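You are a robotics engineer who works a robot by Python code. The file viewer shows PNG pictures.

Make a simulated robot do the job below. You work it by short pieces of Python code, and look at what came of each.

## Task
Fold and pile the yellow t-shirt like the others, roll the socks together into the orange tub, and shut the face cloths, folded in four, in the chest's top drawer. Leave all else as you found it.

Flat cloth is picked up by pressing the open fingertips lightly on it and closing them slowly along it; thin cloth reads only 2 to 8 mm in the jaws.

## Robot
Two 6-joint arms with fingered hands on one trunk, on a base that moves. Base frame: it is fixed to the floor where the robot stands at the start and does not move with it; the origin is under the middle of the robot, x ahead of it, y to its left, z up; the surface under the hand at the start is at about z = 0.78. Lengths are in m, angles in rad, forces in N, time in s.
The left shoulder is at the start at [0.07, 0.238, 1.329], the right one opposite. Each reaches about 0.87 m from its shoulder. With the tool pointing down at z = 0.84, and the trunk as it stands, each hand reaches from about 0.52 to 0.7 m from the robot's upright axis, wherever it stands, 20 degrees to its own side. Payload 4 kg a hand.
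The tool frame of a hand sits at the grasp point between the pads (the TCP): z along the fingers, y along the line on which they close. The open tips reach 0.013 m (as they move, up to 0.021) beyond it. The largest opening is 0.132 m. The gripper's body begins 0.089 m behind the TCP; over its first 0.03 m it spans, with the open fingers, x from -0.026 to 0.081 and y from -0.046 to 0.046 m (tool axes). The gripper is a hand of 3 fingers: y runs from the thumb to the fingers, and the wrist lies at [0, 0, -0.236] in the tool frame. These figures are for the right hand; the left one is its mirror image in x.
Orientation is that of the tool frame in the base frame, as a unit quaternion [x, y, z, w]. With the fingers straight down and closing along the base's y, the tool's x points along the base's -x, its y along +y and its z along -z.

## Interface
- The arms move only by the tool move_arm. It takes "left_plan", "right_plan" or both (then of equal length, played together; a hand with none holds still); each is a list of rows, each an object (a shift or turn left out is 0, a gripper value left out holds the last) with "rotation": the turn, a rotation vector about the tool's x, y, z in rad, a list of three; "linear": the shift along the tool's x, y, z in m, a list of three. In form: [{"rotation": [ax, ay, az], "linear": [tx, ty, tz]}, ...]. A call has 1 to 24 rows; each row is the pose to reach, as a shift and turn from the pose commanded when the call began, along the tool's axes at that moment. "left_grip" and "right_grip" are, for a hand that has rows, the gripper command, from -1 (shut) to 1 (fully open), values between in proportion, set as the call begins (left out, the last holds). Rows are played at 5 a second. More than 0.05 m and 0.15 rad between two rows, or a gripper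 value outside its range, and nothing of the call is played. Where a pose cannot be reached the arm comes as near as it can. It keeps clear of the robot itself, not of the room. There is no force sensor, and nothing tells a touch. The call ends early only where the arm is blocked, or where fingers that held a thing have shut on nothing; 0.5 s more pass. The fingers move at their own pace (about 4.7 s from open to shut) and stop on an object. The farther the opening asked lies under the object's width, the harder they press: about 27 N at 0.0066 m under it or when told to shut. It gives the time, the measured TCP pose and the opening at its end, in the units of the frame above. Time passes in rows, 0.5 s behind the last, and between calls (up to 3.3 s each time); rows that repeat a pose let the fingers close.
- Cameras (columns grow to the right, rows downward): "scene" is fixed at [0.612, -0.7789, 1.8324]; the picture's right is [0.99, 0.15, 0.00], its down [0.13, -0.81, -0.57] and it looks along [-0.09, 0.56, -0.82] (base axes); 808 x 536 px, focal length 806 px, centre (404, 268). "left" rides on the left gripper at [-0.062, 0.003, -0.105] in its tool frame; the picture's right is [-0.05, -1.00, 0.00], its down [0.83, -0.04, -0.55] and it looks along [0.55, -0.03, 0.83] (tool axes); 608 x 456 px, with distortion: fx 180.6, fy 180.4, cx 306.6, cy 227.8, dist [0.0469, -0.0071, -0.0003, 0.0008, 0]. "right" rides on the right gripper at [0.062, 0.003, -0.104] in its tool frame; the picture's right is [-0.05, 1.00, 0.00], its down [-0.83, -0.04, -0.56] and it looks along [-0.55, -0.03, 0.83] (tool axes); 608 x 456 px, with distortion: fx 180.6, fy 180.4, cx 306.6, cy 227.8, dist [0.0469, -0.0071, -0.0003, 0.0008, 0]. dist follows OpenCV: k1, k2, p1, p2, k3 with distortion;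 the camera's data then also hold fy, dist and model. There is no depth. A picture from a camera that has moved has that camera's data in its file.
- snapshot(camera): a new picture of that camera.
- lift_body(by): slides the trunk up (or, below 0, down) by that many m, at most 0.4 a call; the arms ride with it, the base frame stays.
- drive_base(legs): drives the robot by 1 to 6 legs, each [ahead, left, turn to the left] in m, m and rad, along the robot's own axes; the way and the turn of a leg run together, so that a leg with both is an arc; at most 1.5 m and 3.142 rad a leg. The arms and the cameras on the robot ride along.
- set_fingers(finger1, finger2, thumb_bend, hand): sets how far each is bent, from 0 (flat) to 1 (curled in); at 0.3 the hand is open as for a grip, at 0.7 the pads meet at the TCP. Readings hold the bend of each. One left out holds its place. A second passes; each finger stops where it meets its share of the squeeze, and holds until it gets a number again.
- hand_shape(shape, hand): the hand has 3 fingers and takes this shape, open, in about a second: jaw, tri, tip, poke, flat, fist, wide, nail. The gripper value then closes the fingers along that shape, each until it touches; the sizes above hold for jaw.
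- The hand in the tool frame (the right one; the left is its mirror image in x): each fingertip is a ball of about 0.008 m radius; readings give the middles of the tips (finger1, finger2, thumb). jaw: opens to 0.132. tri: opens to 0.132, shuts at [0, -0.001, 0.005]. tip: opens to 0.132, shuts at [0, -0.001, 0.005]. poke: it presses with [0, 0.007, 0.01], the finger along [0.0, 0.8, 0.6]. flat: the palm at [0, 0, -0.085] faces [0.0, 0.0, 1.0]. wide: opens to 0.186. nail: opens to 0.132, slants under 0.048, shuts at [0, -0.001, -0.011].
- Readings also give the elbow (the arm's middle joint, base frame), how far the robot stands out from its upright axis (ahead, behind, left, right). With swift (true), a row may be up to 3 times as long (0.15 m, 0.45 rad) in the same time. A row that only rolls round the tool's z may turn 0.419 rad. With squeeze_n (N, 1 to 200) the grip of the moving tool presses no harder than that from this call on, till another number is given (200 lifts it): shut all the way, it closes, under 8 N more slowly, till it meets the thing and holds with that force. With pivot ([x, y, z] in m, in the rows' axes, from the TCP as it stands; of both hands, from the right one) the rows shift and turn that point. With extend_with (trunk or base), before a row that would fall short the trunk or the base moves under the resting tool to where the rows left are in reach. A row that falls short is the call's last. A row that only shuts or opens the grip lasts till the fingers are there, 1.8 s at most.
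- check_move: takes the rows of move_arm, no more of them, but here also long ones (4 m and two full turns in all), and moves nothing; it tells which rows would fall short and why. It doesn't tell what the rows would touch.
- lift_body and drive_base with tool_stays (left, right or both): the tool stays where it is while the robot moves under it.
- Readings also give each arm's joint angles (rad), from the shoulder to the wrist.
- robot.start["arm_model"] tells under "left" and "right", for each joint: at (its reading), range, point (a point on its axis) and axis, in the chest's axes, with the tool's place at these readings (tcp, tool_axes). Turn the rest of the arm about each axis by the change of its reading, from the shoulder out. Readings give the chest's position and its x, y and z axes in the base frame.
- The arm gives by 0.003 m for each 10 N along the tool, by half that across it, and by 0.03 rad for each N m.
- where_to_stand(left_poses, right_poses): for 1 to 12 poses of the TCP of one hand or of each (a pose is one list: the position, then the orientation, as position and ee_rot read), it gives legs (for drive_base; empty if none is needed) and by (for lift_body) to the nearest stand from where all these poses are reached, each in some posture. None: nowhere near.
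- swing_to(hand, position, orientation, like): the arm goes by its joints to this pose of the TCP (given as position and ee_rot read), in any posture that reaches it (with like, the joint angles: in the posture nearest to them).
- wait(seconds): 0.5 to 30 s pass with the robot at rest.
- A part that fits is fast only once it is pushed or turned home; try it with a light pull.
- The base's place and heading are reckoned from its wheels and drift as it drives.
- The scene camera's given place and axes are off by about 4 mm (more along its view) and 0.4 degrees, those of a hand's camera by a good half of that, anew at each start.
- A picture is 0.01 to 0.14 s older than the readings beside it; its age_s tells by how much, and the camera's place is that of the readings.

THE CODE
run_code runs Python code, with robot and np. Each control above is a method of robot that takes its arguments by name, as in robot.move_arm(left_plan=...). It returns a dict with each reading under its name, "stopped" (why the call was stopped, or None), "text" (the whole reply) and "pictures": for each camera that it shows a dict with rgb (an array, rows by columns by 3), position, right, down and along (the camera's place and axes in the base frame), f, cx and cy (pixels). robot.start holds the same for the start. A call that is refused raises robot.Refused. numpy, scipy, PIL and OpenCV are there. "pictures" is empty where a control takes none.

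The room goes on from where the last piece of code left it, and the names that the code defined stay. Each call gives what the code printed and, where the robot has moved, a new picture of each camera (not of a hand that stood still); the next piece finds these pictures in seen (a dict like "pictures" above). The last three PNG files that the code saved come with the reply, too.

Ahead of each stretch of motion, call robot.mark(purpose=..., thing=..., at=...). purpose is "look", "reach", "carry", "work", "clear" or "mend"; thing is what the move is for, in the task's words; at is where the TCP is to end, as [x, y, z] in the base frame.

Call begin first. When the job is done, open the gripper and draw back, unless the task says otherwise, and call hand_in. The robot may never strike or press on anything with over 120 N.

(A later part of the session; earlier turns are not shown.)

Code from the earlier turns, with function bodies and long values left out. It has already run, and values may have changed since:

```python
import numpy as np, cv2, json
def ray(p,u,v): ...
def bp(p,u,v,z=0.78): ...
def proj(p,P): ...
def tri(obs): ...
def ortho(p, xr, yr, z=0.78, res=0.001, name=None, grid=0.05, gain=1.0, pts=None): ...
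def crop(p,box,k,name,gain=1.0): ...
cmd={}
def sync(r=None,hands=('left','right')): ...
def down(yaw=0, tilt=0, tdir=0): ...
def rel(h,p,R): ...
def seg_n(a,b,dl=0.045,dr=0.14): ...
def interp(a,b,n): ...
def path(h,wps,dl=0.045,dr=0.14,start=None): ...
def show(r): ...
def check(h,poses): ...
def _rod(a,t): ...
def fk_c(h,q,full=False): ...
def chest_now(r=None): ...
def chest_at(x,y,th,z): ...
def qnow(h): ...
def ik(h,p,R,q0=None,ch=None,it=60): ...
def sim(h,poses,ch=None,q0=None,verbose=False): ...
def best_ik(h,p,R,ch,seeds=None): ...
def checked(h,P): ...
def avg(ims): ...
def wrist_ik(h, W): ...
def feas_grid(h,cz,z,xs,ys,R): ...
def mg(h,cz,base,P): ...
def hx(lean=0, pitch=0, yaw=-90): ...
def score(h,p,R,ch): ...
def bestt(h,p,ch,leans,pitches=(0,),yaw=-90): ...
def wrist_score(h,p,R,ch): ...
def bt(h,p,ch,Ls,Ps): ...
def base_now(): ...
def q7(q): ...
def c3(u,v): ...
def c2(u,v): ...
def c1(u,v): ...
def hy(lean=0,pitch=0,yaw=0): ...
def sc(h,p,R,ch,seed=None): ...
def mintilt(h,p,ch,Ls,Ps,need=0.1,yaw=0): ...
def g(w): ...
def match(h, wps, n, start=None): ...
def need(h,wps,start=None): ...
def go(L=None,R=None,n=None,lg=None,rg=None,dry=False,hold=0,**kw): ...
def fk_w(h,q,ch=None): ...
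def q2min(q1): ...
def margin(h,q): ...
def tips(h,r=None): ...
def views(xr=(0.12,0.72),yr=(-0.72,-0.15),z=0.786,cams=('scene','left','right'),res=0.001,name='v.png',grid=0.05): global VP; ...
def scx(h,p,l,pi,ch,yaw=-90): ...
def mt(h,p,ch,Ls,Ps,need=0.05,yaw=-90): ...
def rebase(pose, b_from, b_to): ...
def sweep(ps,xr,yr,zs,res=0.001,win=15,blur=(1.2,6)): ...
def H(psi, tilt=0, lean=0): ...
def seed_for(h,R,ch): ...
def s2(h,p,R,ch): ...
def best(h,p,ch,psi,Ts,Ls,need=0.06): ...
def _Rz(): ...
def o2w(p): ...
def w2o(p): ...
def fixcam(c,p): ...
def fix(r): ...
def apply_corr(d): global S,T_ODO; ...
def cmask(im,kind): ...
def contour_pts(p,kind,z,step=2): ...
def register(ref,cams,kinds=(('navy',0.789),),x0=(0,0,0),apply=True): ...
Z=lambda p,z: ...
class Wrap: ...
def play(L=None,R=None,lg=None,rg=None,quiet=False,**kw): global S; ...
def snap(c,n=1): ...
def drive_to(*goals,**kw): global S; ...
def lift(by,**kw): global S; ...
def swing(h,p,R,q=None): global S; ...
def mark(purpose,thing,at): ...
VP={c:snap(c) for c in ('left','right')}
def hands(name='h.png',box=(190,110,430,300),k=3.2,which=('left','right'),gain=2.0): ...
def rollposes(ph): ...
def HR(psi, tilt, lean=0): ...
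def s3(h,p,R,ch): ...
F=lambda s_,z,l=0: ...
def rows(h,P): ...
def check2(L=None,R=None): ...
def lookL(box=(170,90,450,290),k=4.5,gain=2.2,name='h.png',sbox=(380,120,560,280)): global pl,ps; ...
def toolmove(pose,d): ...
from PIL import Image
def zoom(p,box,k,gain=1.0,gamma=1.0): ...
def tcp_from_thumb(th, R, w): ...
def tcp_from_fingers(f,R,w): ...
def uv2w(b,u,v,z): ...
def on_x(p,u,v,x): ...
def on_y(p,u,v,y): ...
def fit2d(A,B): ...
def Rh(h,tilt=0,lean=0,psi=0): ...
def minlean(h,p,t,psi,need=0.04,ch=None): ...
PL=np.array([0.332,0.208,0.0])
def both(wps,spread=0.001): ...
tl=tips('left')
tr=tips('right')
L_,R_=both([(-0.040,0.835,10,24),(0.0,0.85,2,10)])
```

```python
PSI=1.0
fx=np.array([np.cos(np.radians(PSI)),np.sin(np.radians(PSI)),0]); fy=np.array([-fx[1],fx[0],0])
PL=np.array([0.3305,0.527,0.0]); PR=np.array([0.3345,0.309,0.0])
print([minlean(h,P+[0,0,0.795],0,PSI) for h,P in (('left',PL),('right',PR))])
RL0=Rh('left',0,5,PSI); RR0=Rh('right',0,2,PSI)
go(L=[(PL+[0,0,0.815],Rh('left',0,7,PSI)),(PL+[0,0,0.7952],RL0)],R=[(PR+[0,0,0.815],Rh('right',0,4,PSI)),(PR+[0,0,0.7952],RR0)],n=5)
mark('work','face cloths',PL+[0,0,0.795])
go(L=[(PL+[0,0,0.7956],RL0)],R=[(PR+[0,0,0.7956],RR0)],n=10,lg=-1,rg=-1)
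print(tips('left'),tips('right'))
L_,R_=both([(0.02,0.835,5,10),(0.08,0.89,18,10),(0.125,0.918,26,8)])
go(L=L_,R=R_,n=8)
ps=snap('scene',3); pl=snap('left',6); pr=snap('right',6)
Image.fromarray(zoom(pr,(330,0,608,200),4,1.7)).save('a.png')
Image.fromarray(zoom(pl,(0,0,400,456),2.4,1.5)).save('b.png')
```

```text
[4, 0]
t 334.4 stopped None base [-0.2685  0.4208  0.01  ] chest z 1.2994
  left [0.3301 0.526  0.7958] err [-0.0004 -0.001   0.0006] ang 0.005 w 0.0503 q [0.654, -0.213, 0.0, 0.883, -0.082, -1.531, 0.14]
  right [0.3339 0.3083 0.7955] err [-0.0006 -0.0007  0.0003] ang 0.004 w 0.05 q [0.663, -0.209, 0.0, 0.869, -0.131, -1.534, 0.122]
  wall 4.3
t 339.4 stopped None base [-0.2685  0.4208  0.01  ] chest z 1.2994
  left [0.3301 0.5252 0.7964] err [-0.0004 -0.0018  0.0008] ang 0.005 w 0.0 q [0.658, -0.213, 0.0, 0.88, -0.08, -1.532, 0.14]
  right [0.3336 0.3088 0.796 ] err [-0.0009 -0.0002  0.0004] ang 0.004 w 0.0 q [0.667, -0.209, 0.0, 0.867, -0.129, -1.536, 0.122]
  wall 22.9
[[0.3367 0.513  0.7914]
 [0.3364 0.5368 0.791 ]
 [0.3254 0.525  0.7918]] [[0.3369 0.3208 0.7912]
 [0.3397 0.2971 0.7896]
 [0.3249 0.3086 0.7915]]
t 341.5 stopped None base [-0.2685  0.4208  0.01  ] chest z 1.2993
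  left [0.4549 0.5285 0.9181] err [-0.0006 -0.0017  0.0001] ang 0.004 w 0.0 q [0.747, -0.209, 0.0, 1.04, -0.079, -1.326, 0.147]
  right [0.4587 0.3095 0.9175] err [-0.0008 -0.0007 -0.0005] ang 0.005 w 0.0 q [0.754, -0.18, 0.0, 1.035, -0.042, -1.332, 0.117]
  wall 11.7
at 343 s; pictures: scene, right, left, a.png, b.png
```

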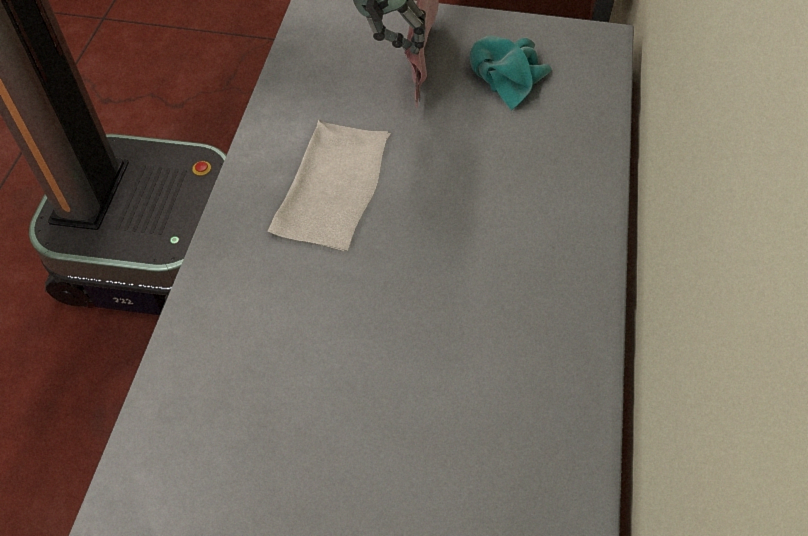

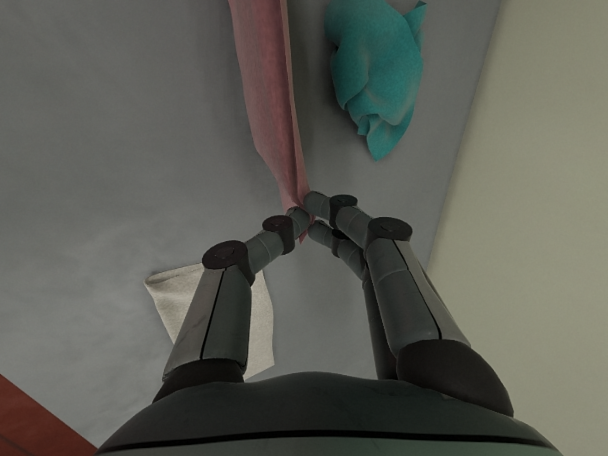

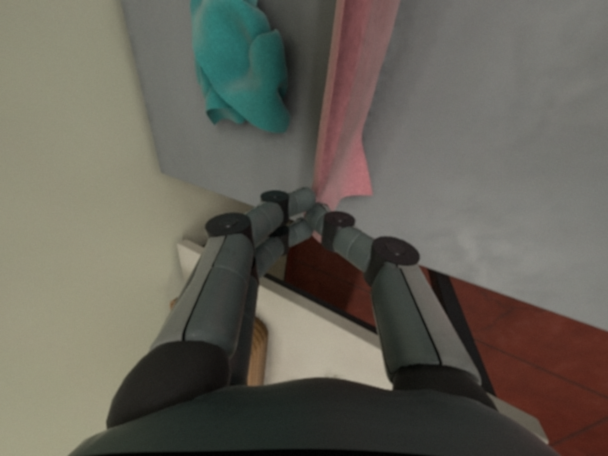

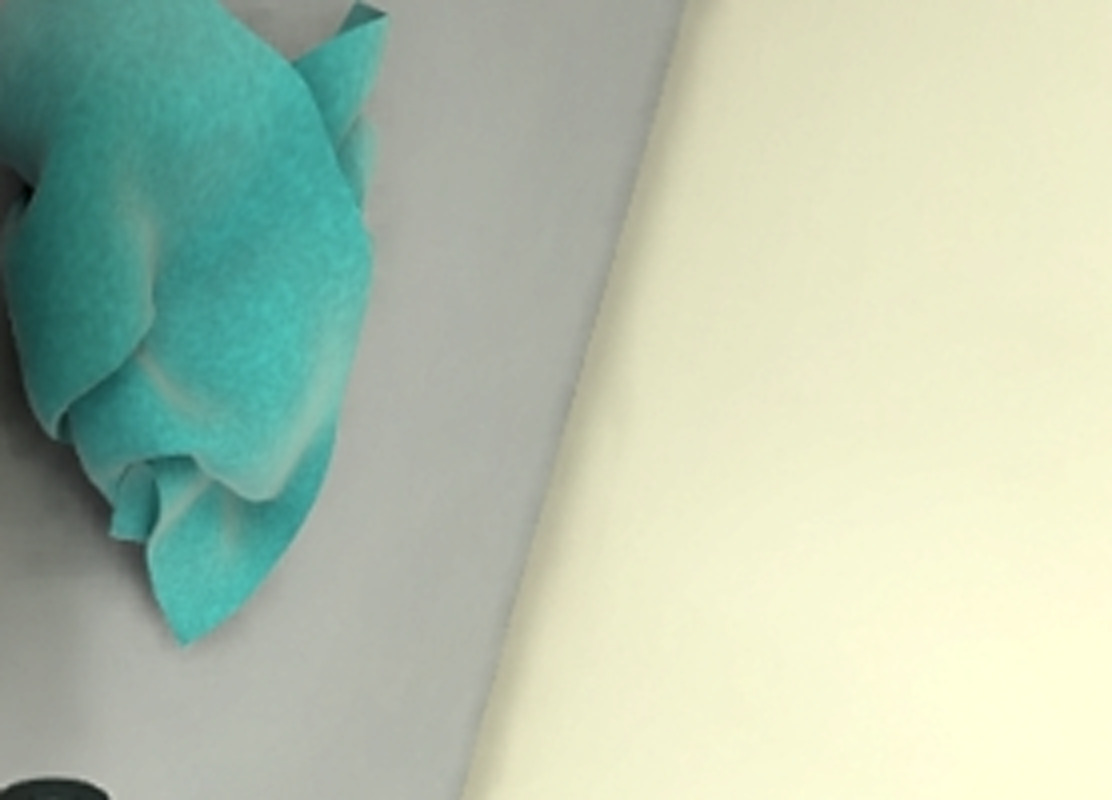

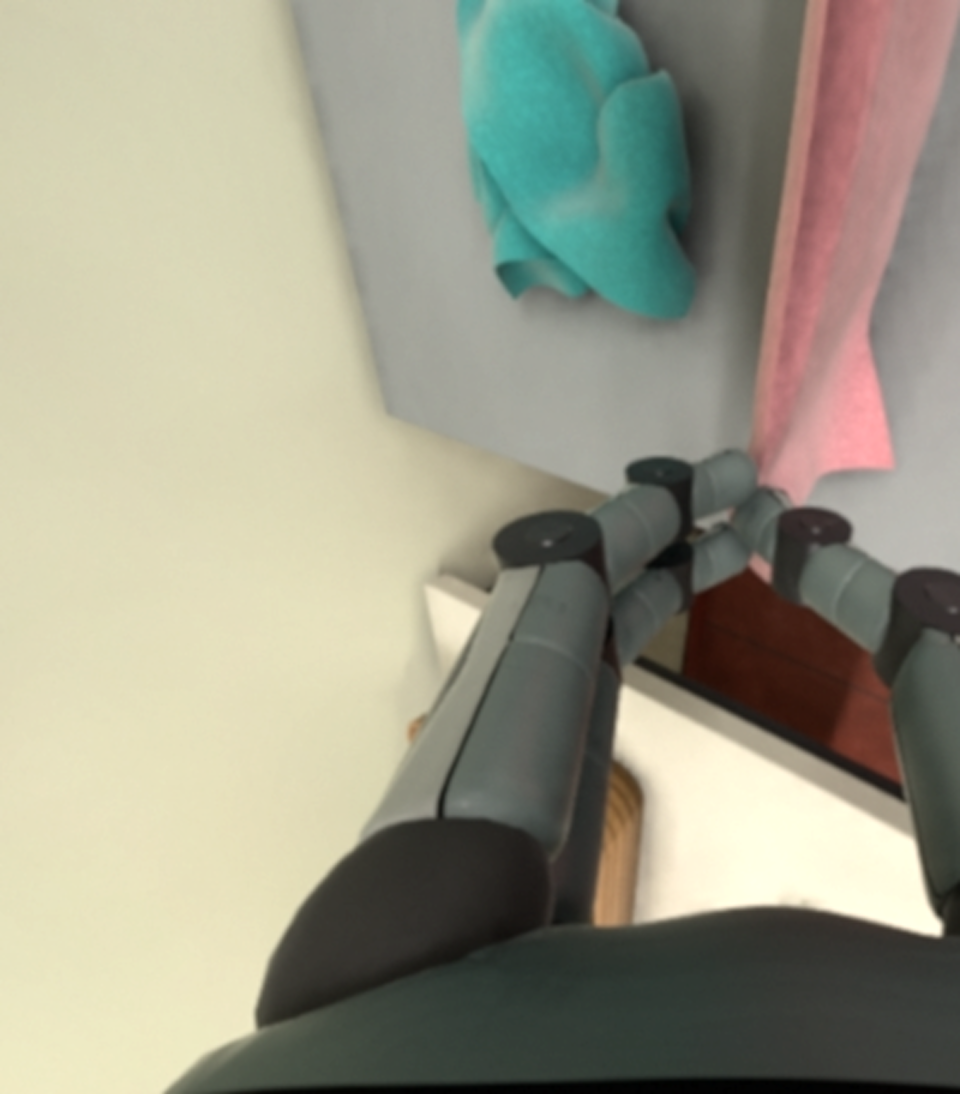

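```python
L_,R_=both([(0.105,0.902,26,11),(0.07,0.883,26,17),(0.03,0.845,25,24),(-0.005,0.809,24,27),(-0.014,0.804,24,28)])
mark('work','face cloths',PL-0.014*fx+[0,0,0.804])
go(L=L_,R=R_,n=12)
L_,R_=both([(-0.040,0.809,13,27)])
mark('clear','face cloths',PL+[0,0,0.85])
go(L=L_,R=R_,n=6,lg=g(0.038),rg=g(0.038))
L_,R_=both([(-0.040,0.835,10,26),(0.0,0.86,4,14)])
go(L=L_,R=R_,n=4,lg=g(0.05),rg=g(0.05))
views((0.22,0.50),(0.24,0.60),z=0.785,cams=('scene','left','right'),res=0.0006,grid=0.02)
```

```text
t 346.0 stopped None base [-0.2685  0.4208  0.01  ] chest z 1.2993
  left [0.3154 0.5266 0.8041] err [-0.0011 -0.0012  0.0001] ang 0.005 w 0.0 q [0.22, -0.089, 0.0, 1.45, 0.375, -1.229, 0.063]
  right [0.3194 0.3067 0.8039] err [-0.0011 -0.0011 -0.0001] ang 0.005 w 0.0 q [0.229, -0.047, 0.0, 1.44, 0.426, -1.232, 0.045]
  wall 14.9
t 347.7 stopped None base [-0.2685  0.4208  0.01  ] chest z 1.2993
  left [0.2897 0.5264 0.8092] err [-0.0008 -0.0009  0.0002] ang 0.005 w 0.0385 q [0.276, -0.079, 0.0, 1.436, 0.384, -1.461, 0.084]
  right [0.2933 0.307  0.8099] err [-0.0012 -0.0003  0.0009] ang 0.003 w 0.0385 q [0.29, -0.038, 0.0, 1.424, 0.426, -1.473, 0.059]
  wall 4.5
t 348.9 stopped None base [-0.2684  0.4207  0.01  ] chest z 1.2993
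  left [0.3298 0.5266 0.8602] err [-0.0007 -0.0014  0.0002] ang 0.005 w 0.0496 q [0.567, -0.173, 0.0, 1.225, 0.094, -1.702, 0.126]
  right [0.3339 0.3069 0.8602] err [-0.0006 -0.0011  0.0002] ang 0.005 w 0.0496 q [0.579, -0.138, 0.0, 1.211, 0.124, -1.71, 0.093]
  wall 1.2
at 349 s; pictures: scene, right, left, v.png
```

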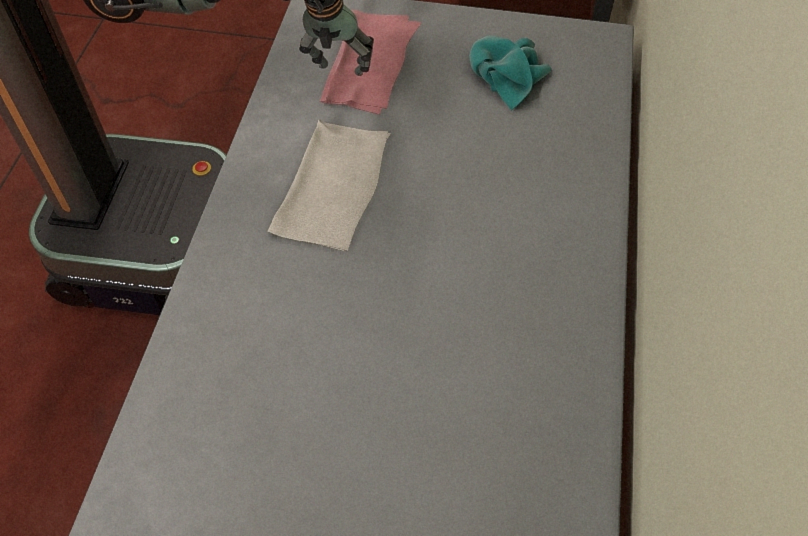

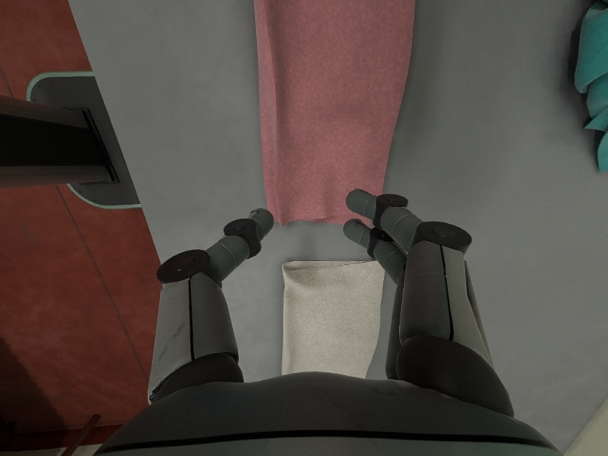

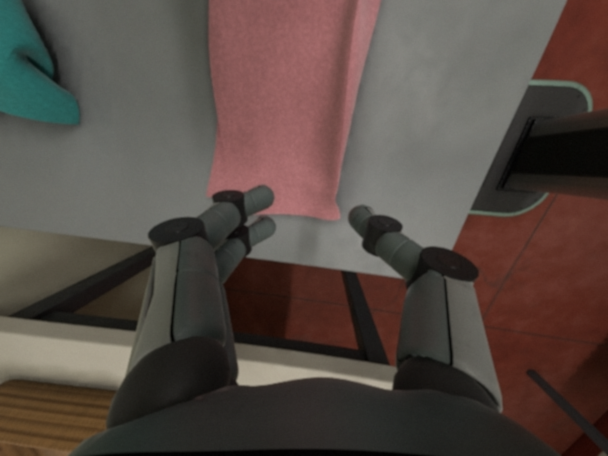

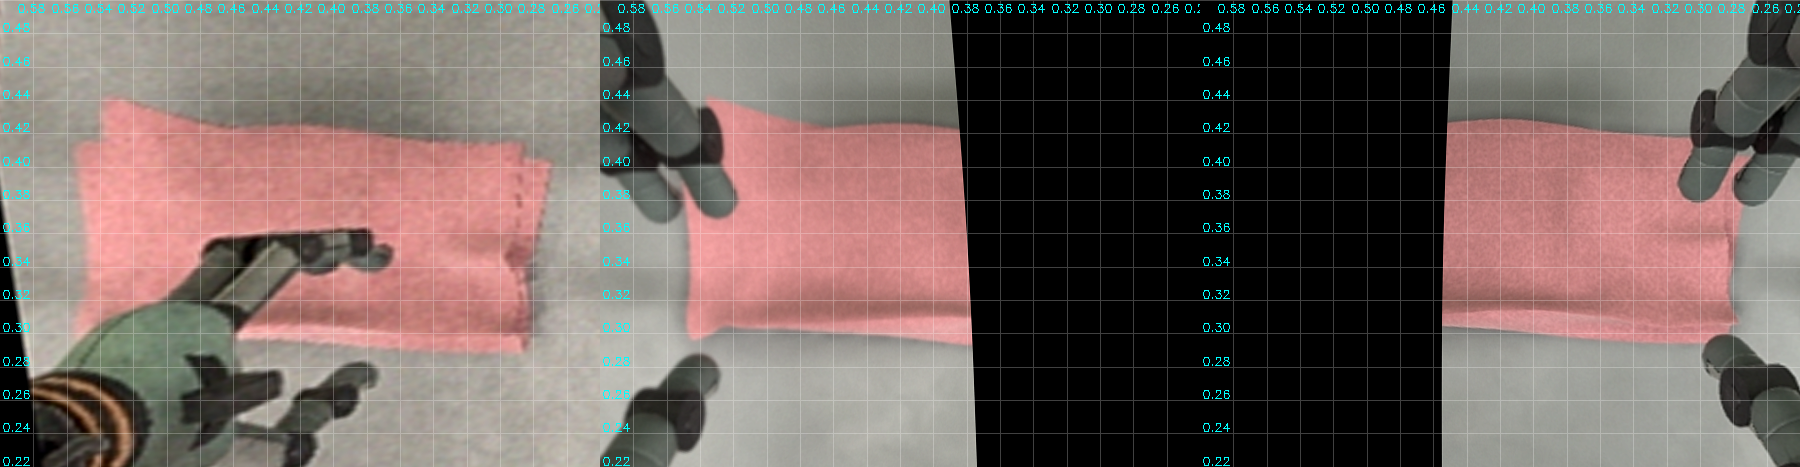

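```python
CB=np.array([0.356,0.098,0]); CP=np.array([0.361,0.416,0])
ch=chest_at(-0.24,0.257,0,1.30)
for z in (0.795,0.85,0.93):
    print(z,[s3('left',CP+[0,0,z],H(90,-t,0),ch) for t in (0,10,20)],[s3('right',CB+[0,0,z],H(-95.4,-t,0),ch) for t in (0,10,20)])
print(H(90,-20,0).apply([0,0,1]))
mark('reach','face cloths',CB+[0,0,0.795])
drive_to((-0.24,0.257,0))
go(L=[(CP+[0,0,0.835],H(90,0,0))],R=[(CB+[0,0,0.835],H(-95.4,0,0))],n=11)
views((0.24,0.48),(-0.08,0.58),z=0.787,cams=('scene','left','right'),res=0.0011,grid=0.05)
```

```text
0.795 [0.12, 0.19, 0.26] [0.11, 0.18, 0.25]
0.85 [0.1, 0.18, 0.26] [0.1, 0.17, 0.25]
0.93 [0.06, 0.07, 0.1] [0.05, 0.06, 0.1]
[ 0.     -0.342  -0.9397]
legs [[ 0.028 -0.164 -0.01 ]]
t 350.8 stopped None base [-0.242   0.2564  0.007 ] chest z 1.2993
  left [0.3585 0.3576 0.8603] err [0. 0. 0.] ang 0.000 w 0.0496 q [0.571, -0.173, 0.0, 1.22, 0.089, -1.702, 0.12]
  right [0.3617 0.138  0.8599] err [0. 0. 0.] ang 0.000 w 0.0496 q [0.579, -0.138, 0.0, 1.21, 0.126, -1.707, 0.093]
t 353.8 stopped None base [-0.242   0.2563  0.007 ] chest z 1.2993
  left [0.361  0.4169 0.8353] err [0.     0.0009 0.0003] ang 0.006 w 0.0496 q [0.635, -0.155, 0.0, 1.059, -0.129, -1.695, 1.649]
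  right [0.3556 0.0989 0.8354] err [-0.0004  0.0009  0.0004] ang 0.004 w 0.0496 q [0.614, -0.166, 0.0, 1.093, -0.14, -1.71, 1.745]
  wall 3.0
at 354 s; pictures: scene, right, left, v.png
```

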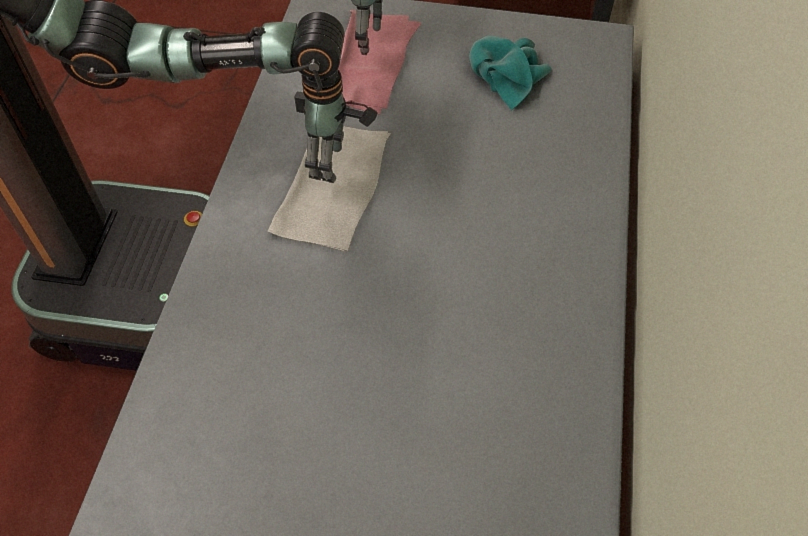

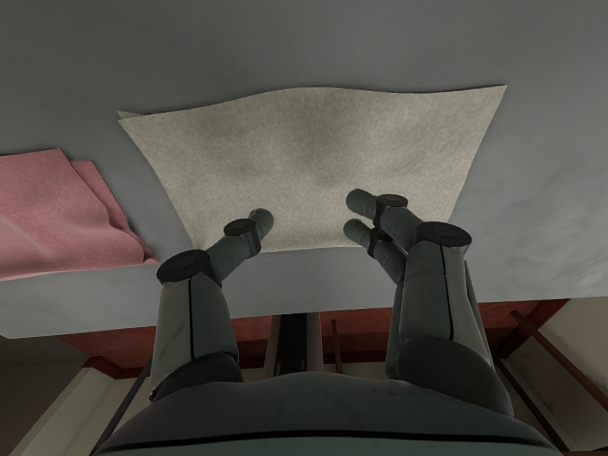

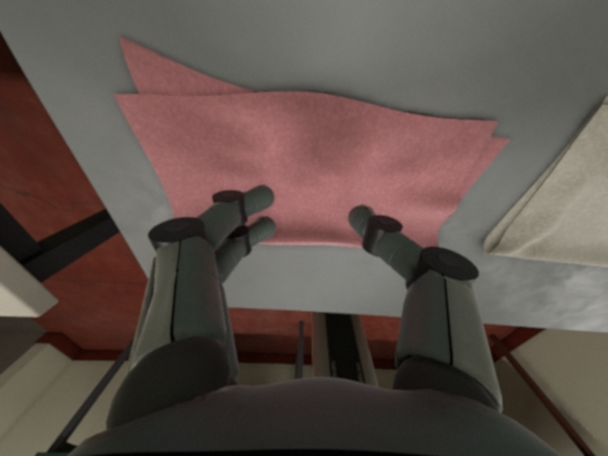

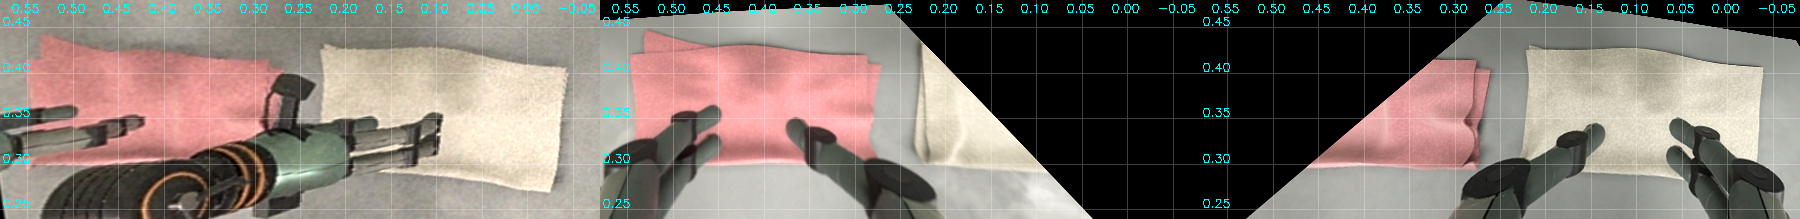

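```python
pl=VP['left']; pr=VP['right']
print('beige',[np.round(bp(pr,u,v,0.786),4)[:2].tolist() for u,v in ((117,121),(117,111),(507,85),(312,87),(300,250),(195,250),(446,224))])
print('pink',[np.round(bp(pl,u,v,0.786),4)[:2].tolist() for u,v in ((115,95),(120,37),(497,121),(510,139),(300,91),(305,245),(440,235),(173,215))])
ortho(pr,(0.26,0.45),(-0.07,0.26),z=0.786,res=0.0003,name='a.png',grid=0.02,gain=1.4)
ortho(pl,(0.26,0.46),(0.25,0.58),z=0.786,res=0.0003,name='b.png',grid=0.02,gain=1.4);
```

```text
beige [[0.4251, 0.2234], [0.4304, 0.2191], [0.406, -0.04], [0.4258, 0.0843], [0.2871, 0.1158], [0.3047, 0.2289], [0.2994, -0.0326]]
pink [[0.4196, 0.5481], [0.4475, 0.5307], [0.4197, 0.2864], [0.4089, 0.2698], [0.4309, 0.4259], [0.299, 0.4156], [0.3207, 0.2787], [0.3287, 0.5435]]
at 354 s; pictures: a.png, b.png
```

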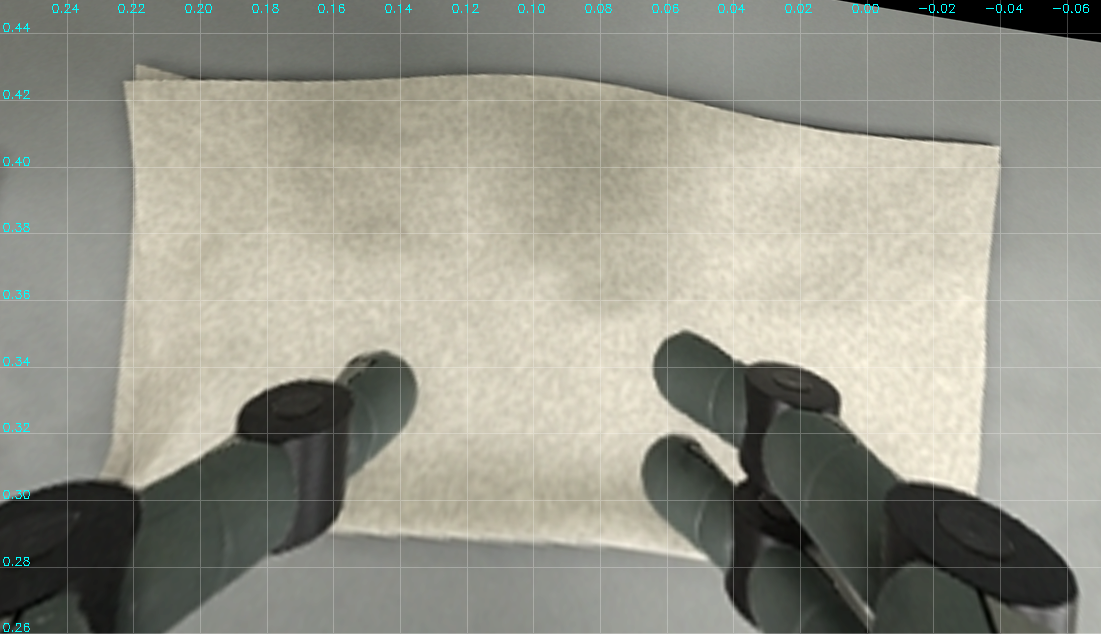

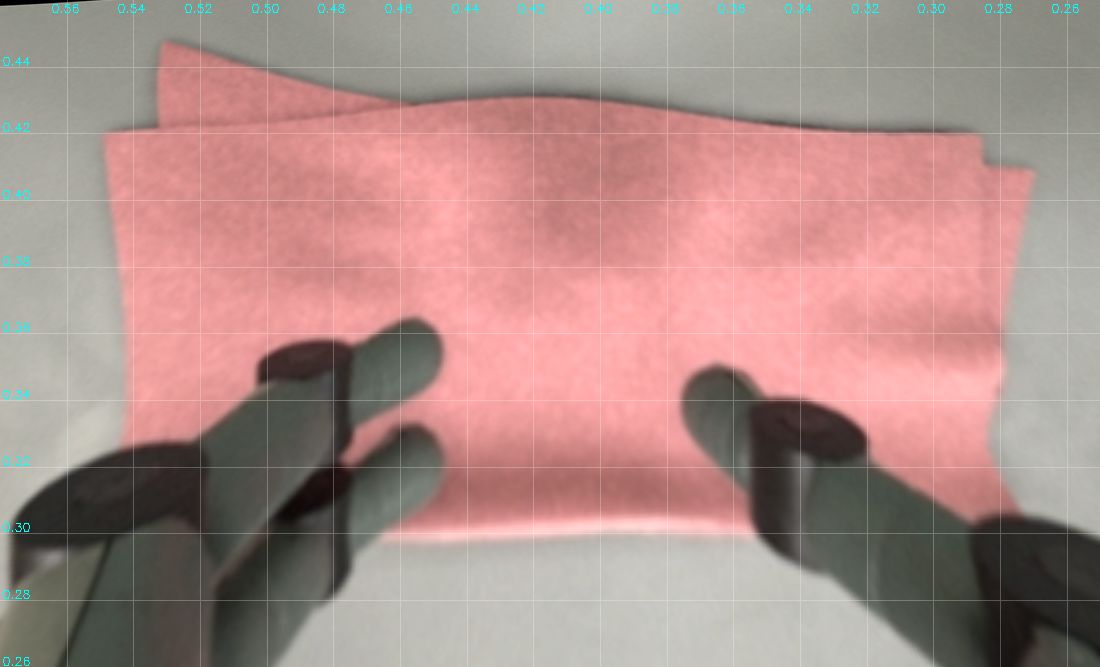

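```python
CB=np.array([0.356,0.093,0]); CP=np.array([0.363,0.410,0])
RB=H(-94,0,0); RP=H(89,0,0)
go(L=[(CP+[0,0,0.7952],RP)],R=[(CB+[0,0,0.7952],RB)],n=4)
print(tips('left'),tips('right'))
mark('work','face cloths',CB+[0,0,0.795])
go(L=[(CP+[0,0,0.7956],RP)],R=[(CB+[0,0,0.7956],RB)],n=10,lg=-1,rg=-1)
print(tips('left'),tips('right'))
hands(box=(100,0,520,300),k=2.1,gain=1.4)
```

```text
t 355.0 stopped None base [-0.242   0.2563  0.007 ] chest z 1.2994
  left [0.363  0.4115 0.7957] err [0.     0.0015 0.0005] ang 0.005 w 0.05 q [0.658, -0.155, 0.0, 0.897, -0.126, -1.557, 1.651]
  right [0.3557 0.094  0.7959] err [-0.0003  0.001   0.0007] ang 0.006 w 0.0496 q [0.613, -0.147, 0.0, 0.974, -0.124, -1.585, 1.728]
  wall 2.8
[[0.3748 0.4445 0.791 ]
 [0.3515 0.4446 0.7907]
 [0.3619 0.3776 0.7915]] [[0.3653 0.0605 0.7902]
 [0.3415 0.0631 0.791 ]
 [0.358  0.1278 0.7923]]
t 360.0 stopped None base [-0.242   0.2563  0.007 ] chest z 1.2993
  left [0.3629 0.4114 0.7966] err [-0.0001  0.0014  0.001 ] ang 0.004 w 0.0 q [0.66, -0.154, 0.0, 0.895, -0.124, -1.559, 1.651]
  right [0.3558 0.0939 0.7968] err [-0.0002  0.0009  0.0012] ang 0.008 w 0.0 q [0.613, -0.147, 0.0, 0.976, -0.124, -1.587, 1.728]
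  wall 32.5
[[0.3751 0.4195 0.7911]
 [0.3512 0.4198 0.7901]
 [0.3637 0.4023 0.7909]] [[0.3676 0.0845 0.7909]
 [0.3431 0.0878 0.79  ]
 [0.3568 0.1014 0.7922]]
at 360 s; pictures: scene, right, left, h.png
```

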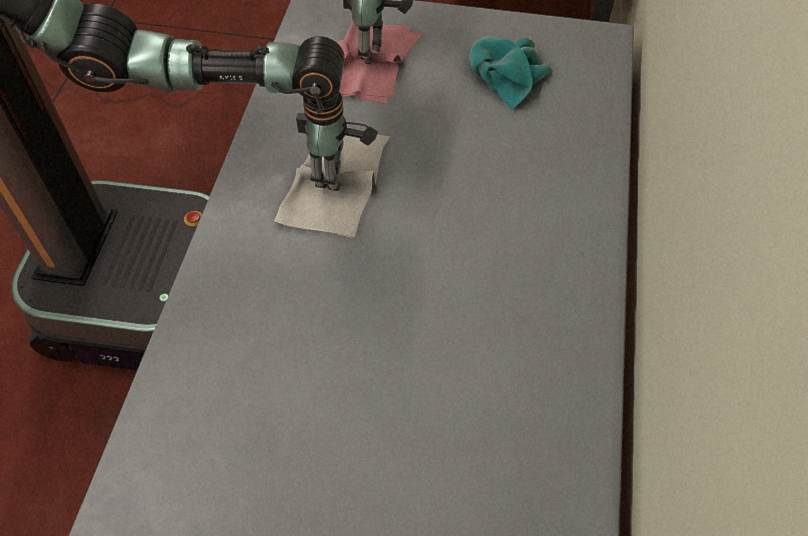

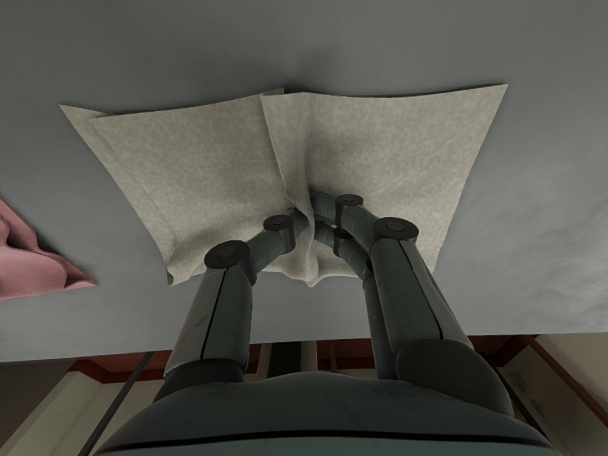

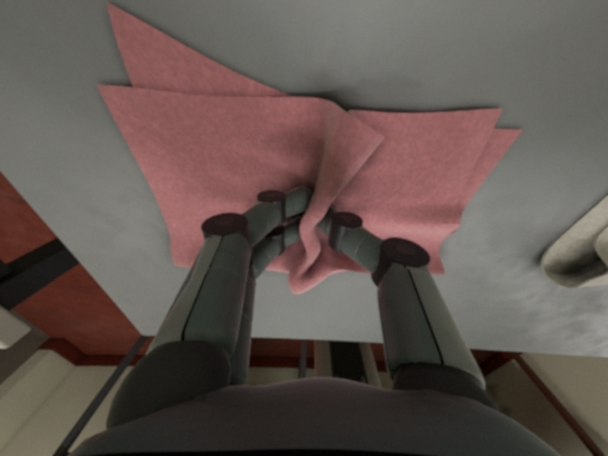

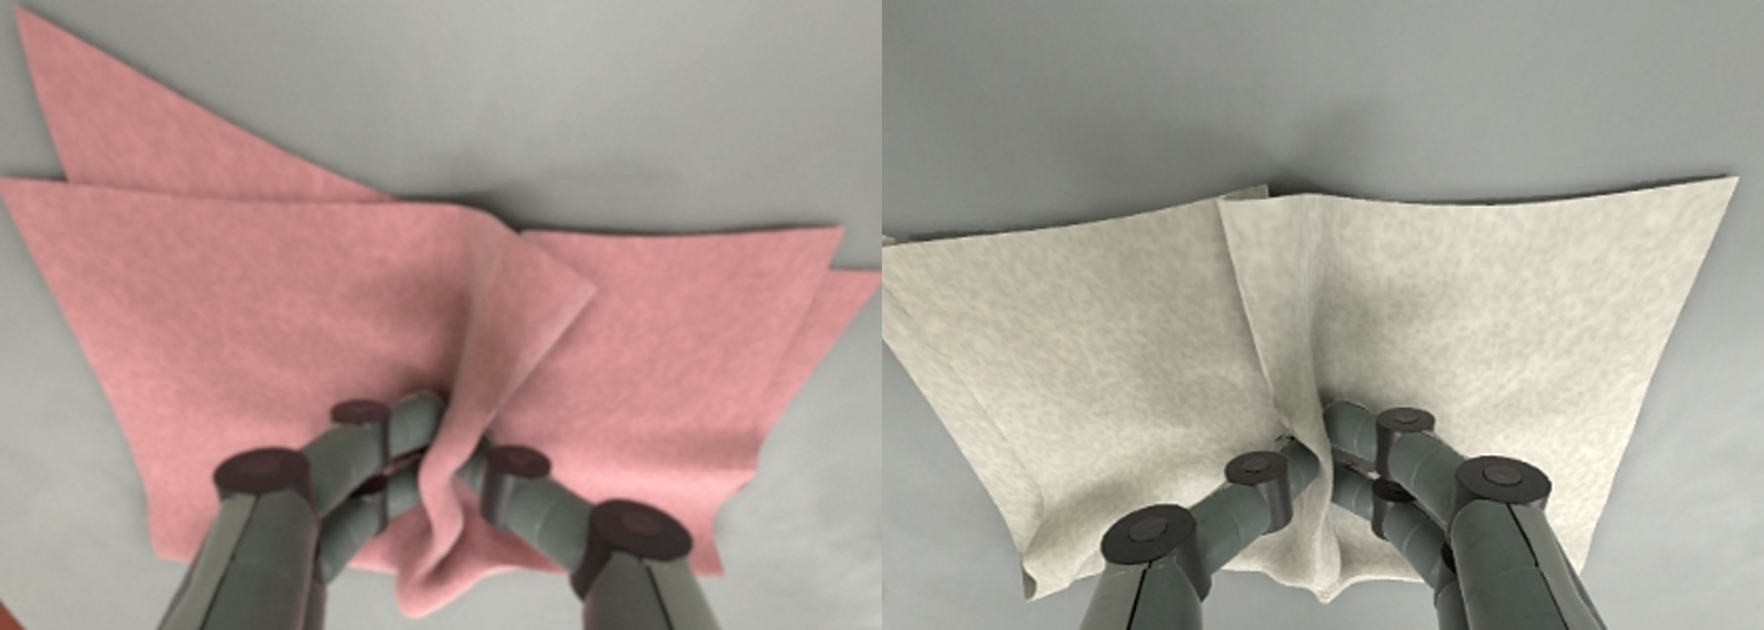

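```python
mark('work','face cloths',CB+[0,0,0.93])
go(R=[(CB+[0,0,0.928],H(-94,-6,0))],n=9)
ps=snap('scene',4); pl=snap('left',3); pr=snap('right',3)
Image.fromarray(np.hstack([zoom(ps,(250,80,420,260),4.5,1.5),zoom(pr,(170,60,440,330),3,1.5)])).save('a.png')
Image.fromarray(zoom(pl,(400,120,608,360),4,1.5)).save('b.png')
```

```text
t 362.4 stopped None base [-0.242   0.2563  0.007 ] chest z 1.2993
  left [0.3631 0.4113 0.7965] err [0.0001 0.0013 0.0009] ang 0.004 w 0.0 q [0.658, -0.155, 0.0, 0.897, -0.124, -1.56, 1.651]
  right [0.3562 0.0938 0.9284] err [0.0002 0.0008 0.0004] ang 0.006 w 0.0 q [0.667, -0.12, 0.0, 1.311, 0.005, -1.965, 1.721]
  wall 19.8
at 364 s; pictures: scene, right, a.png, b.png
```

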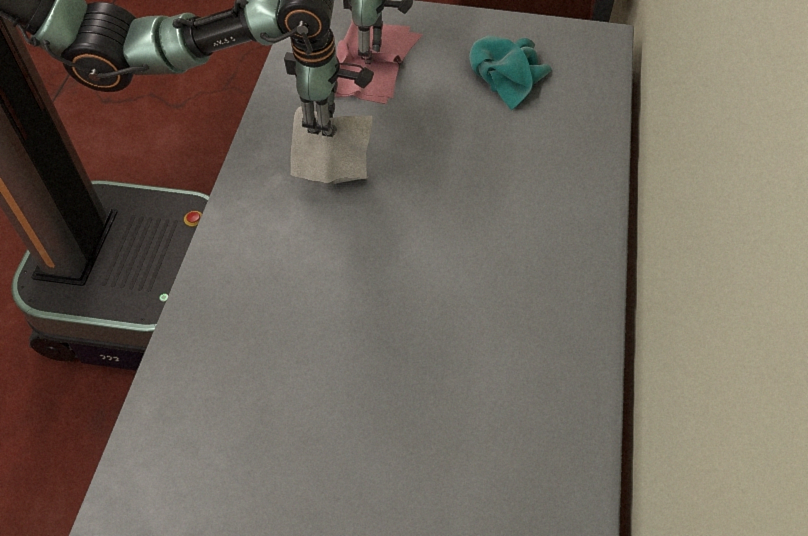

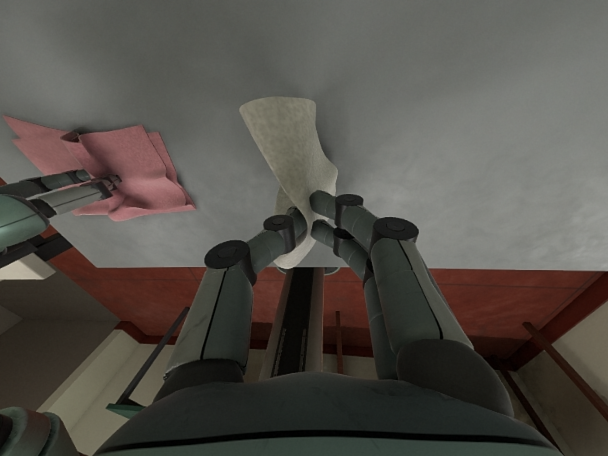

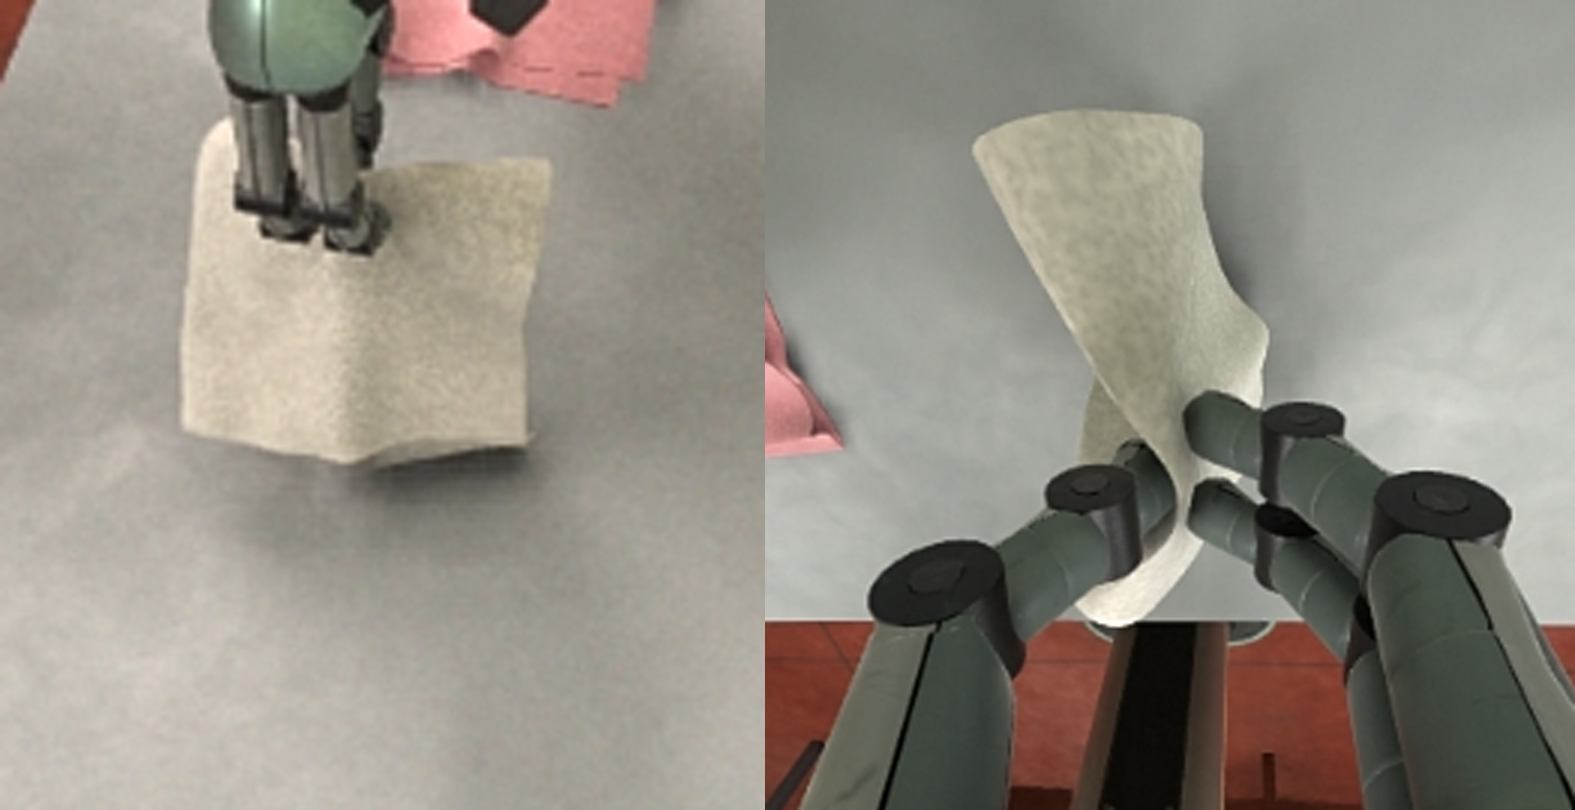

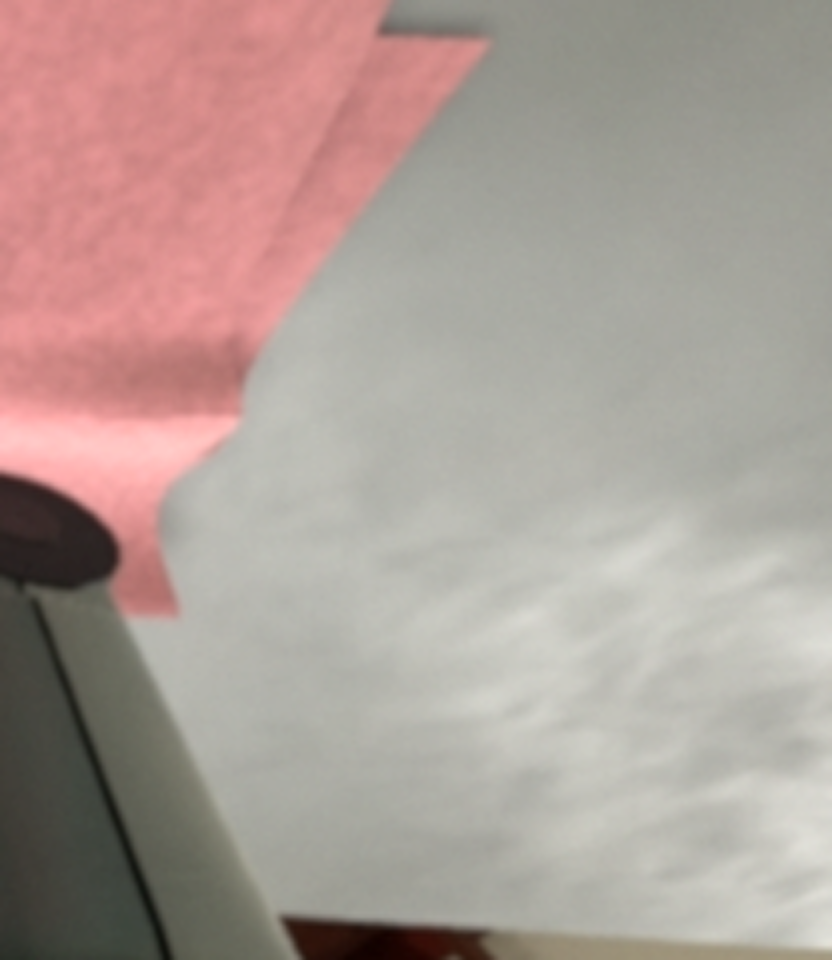

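```python
mark('work','face cloths',CP+[0,0,0.93])
go(L=[(CP+[0,0,0.93],H(89,-6,0))],n=9)
ps=snap('scene',4); pl=snap('left',3); pr=snap('right',3)
Image.fromarray(np.hstack([zoom(ps,(290,0,460,180),4.5,1.5),zoom(pl,(170,60,440,330),3,1.5)])).save('a.png')
Image.fromarray(zoom(pr,(0,60,240,300),4,1.5)).save('b.png')
```

```text
t 365.9 stopped None base [-0.242   0.2563  0.007 ] chest z 1.2993
  left [0.3626 0.4113 0.9301] err [-0.0004  0.0013  0.0001] ang 0.002 w 0.0 q [0.698, -0.129, 0.0, 1.258, 0.009, -1.953, 1.637]
  right [0.3559 0.094  0.9285] err [-0.0001  0.001   0.0005] ang 0.006 w 0.0 q [0.665, -0.12, 0.0, 1.314, 0.003, -1.967, 1.721]
  wall 13.7
at 367 s; pictures: scene, left, a.png, b.png
```

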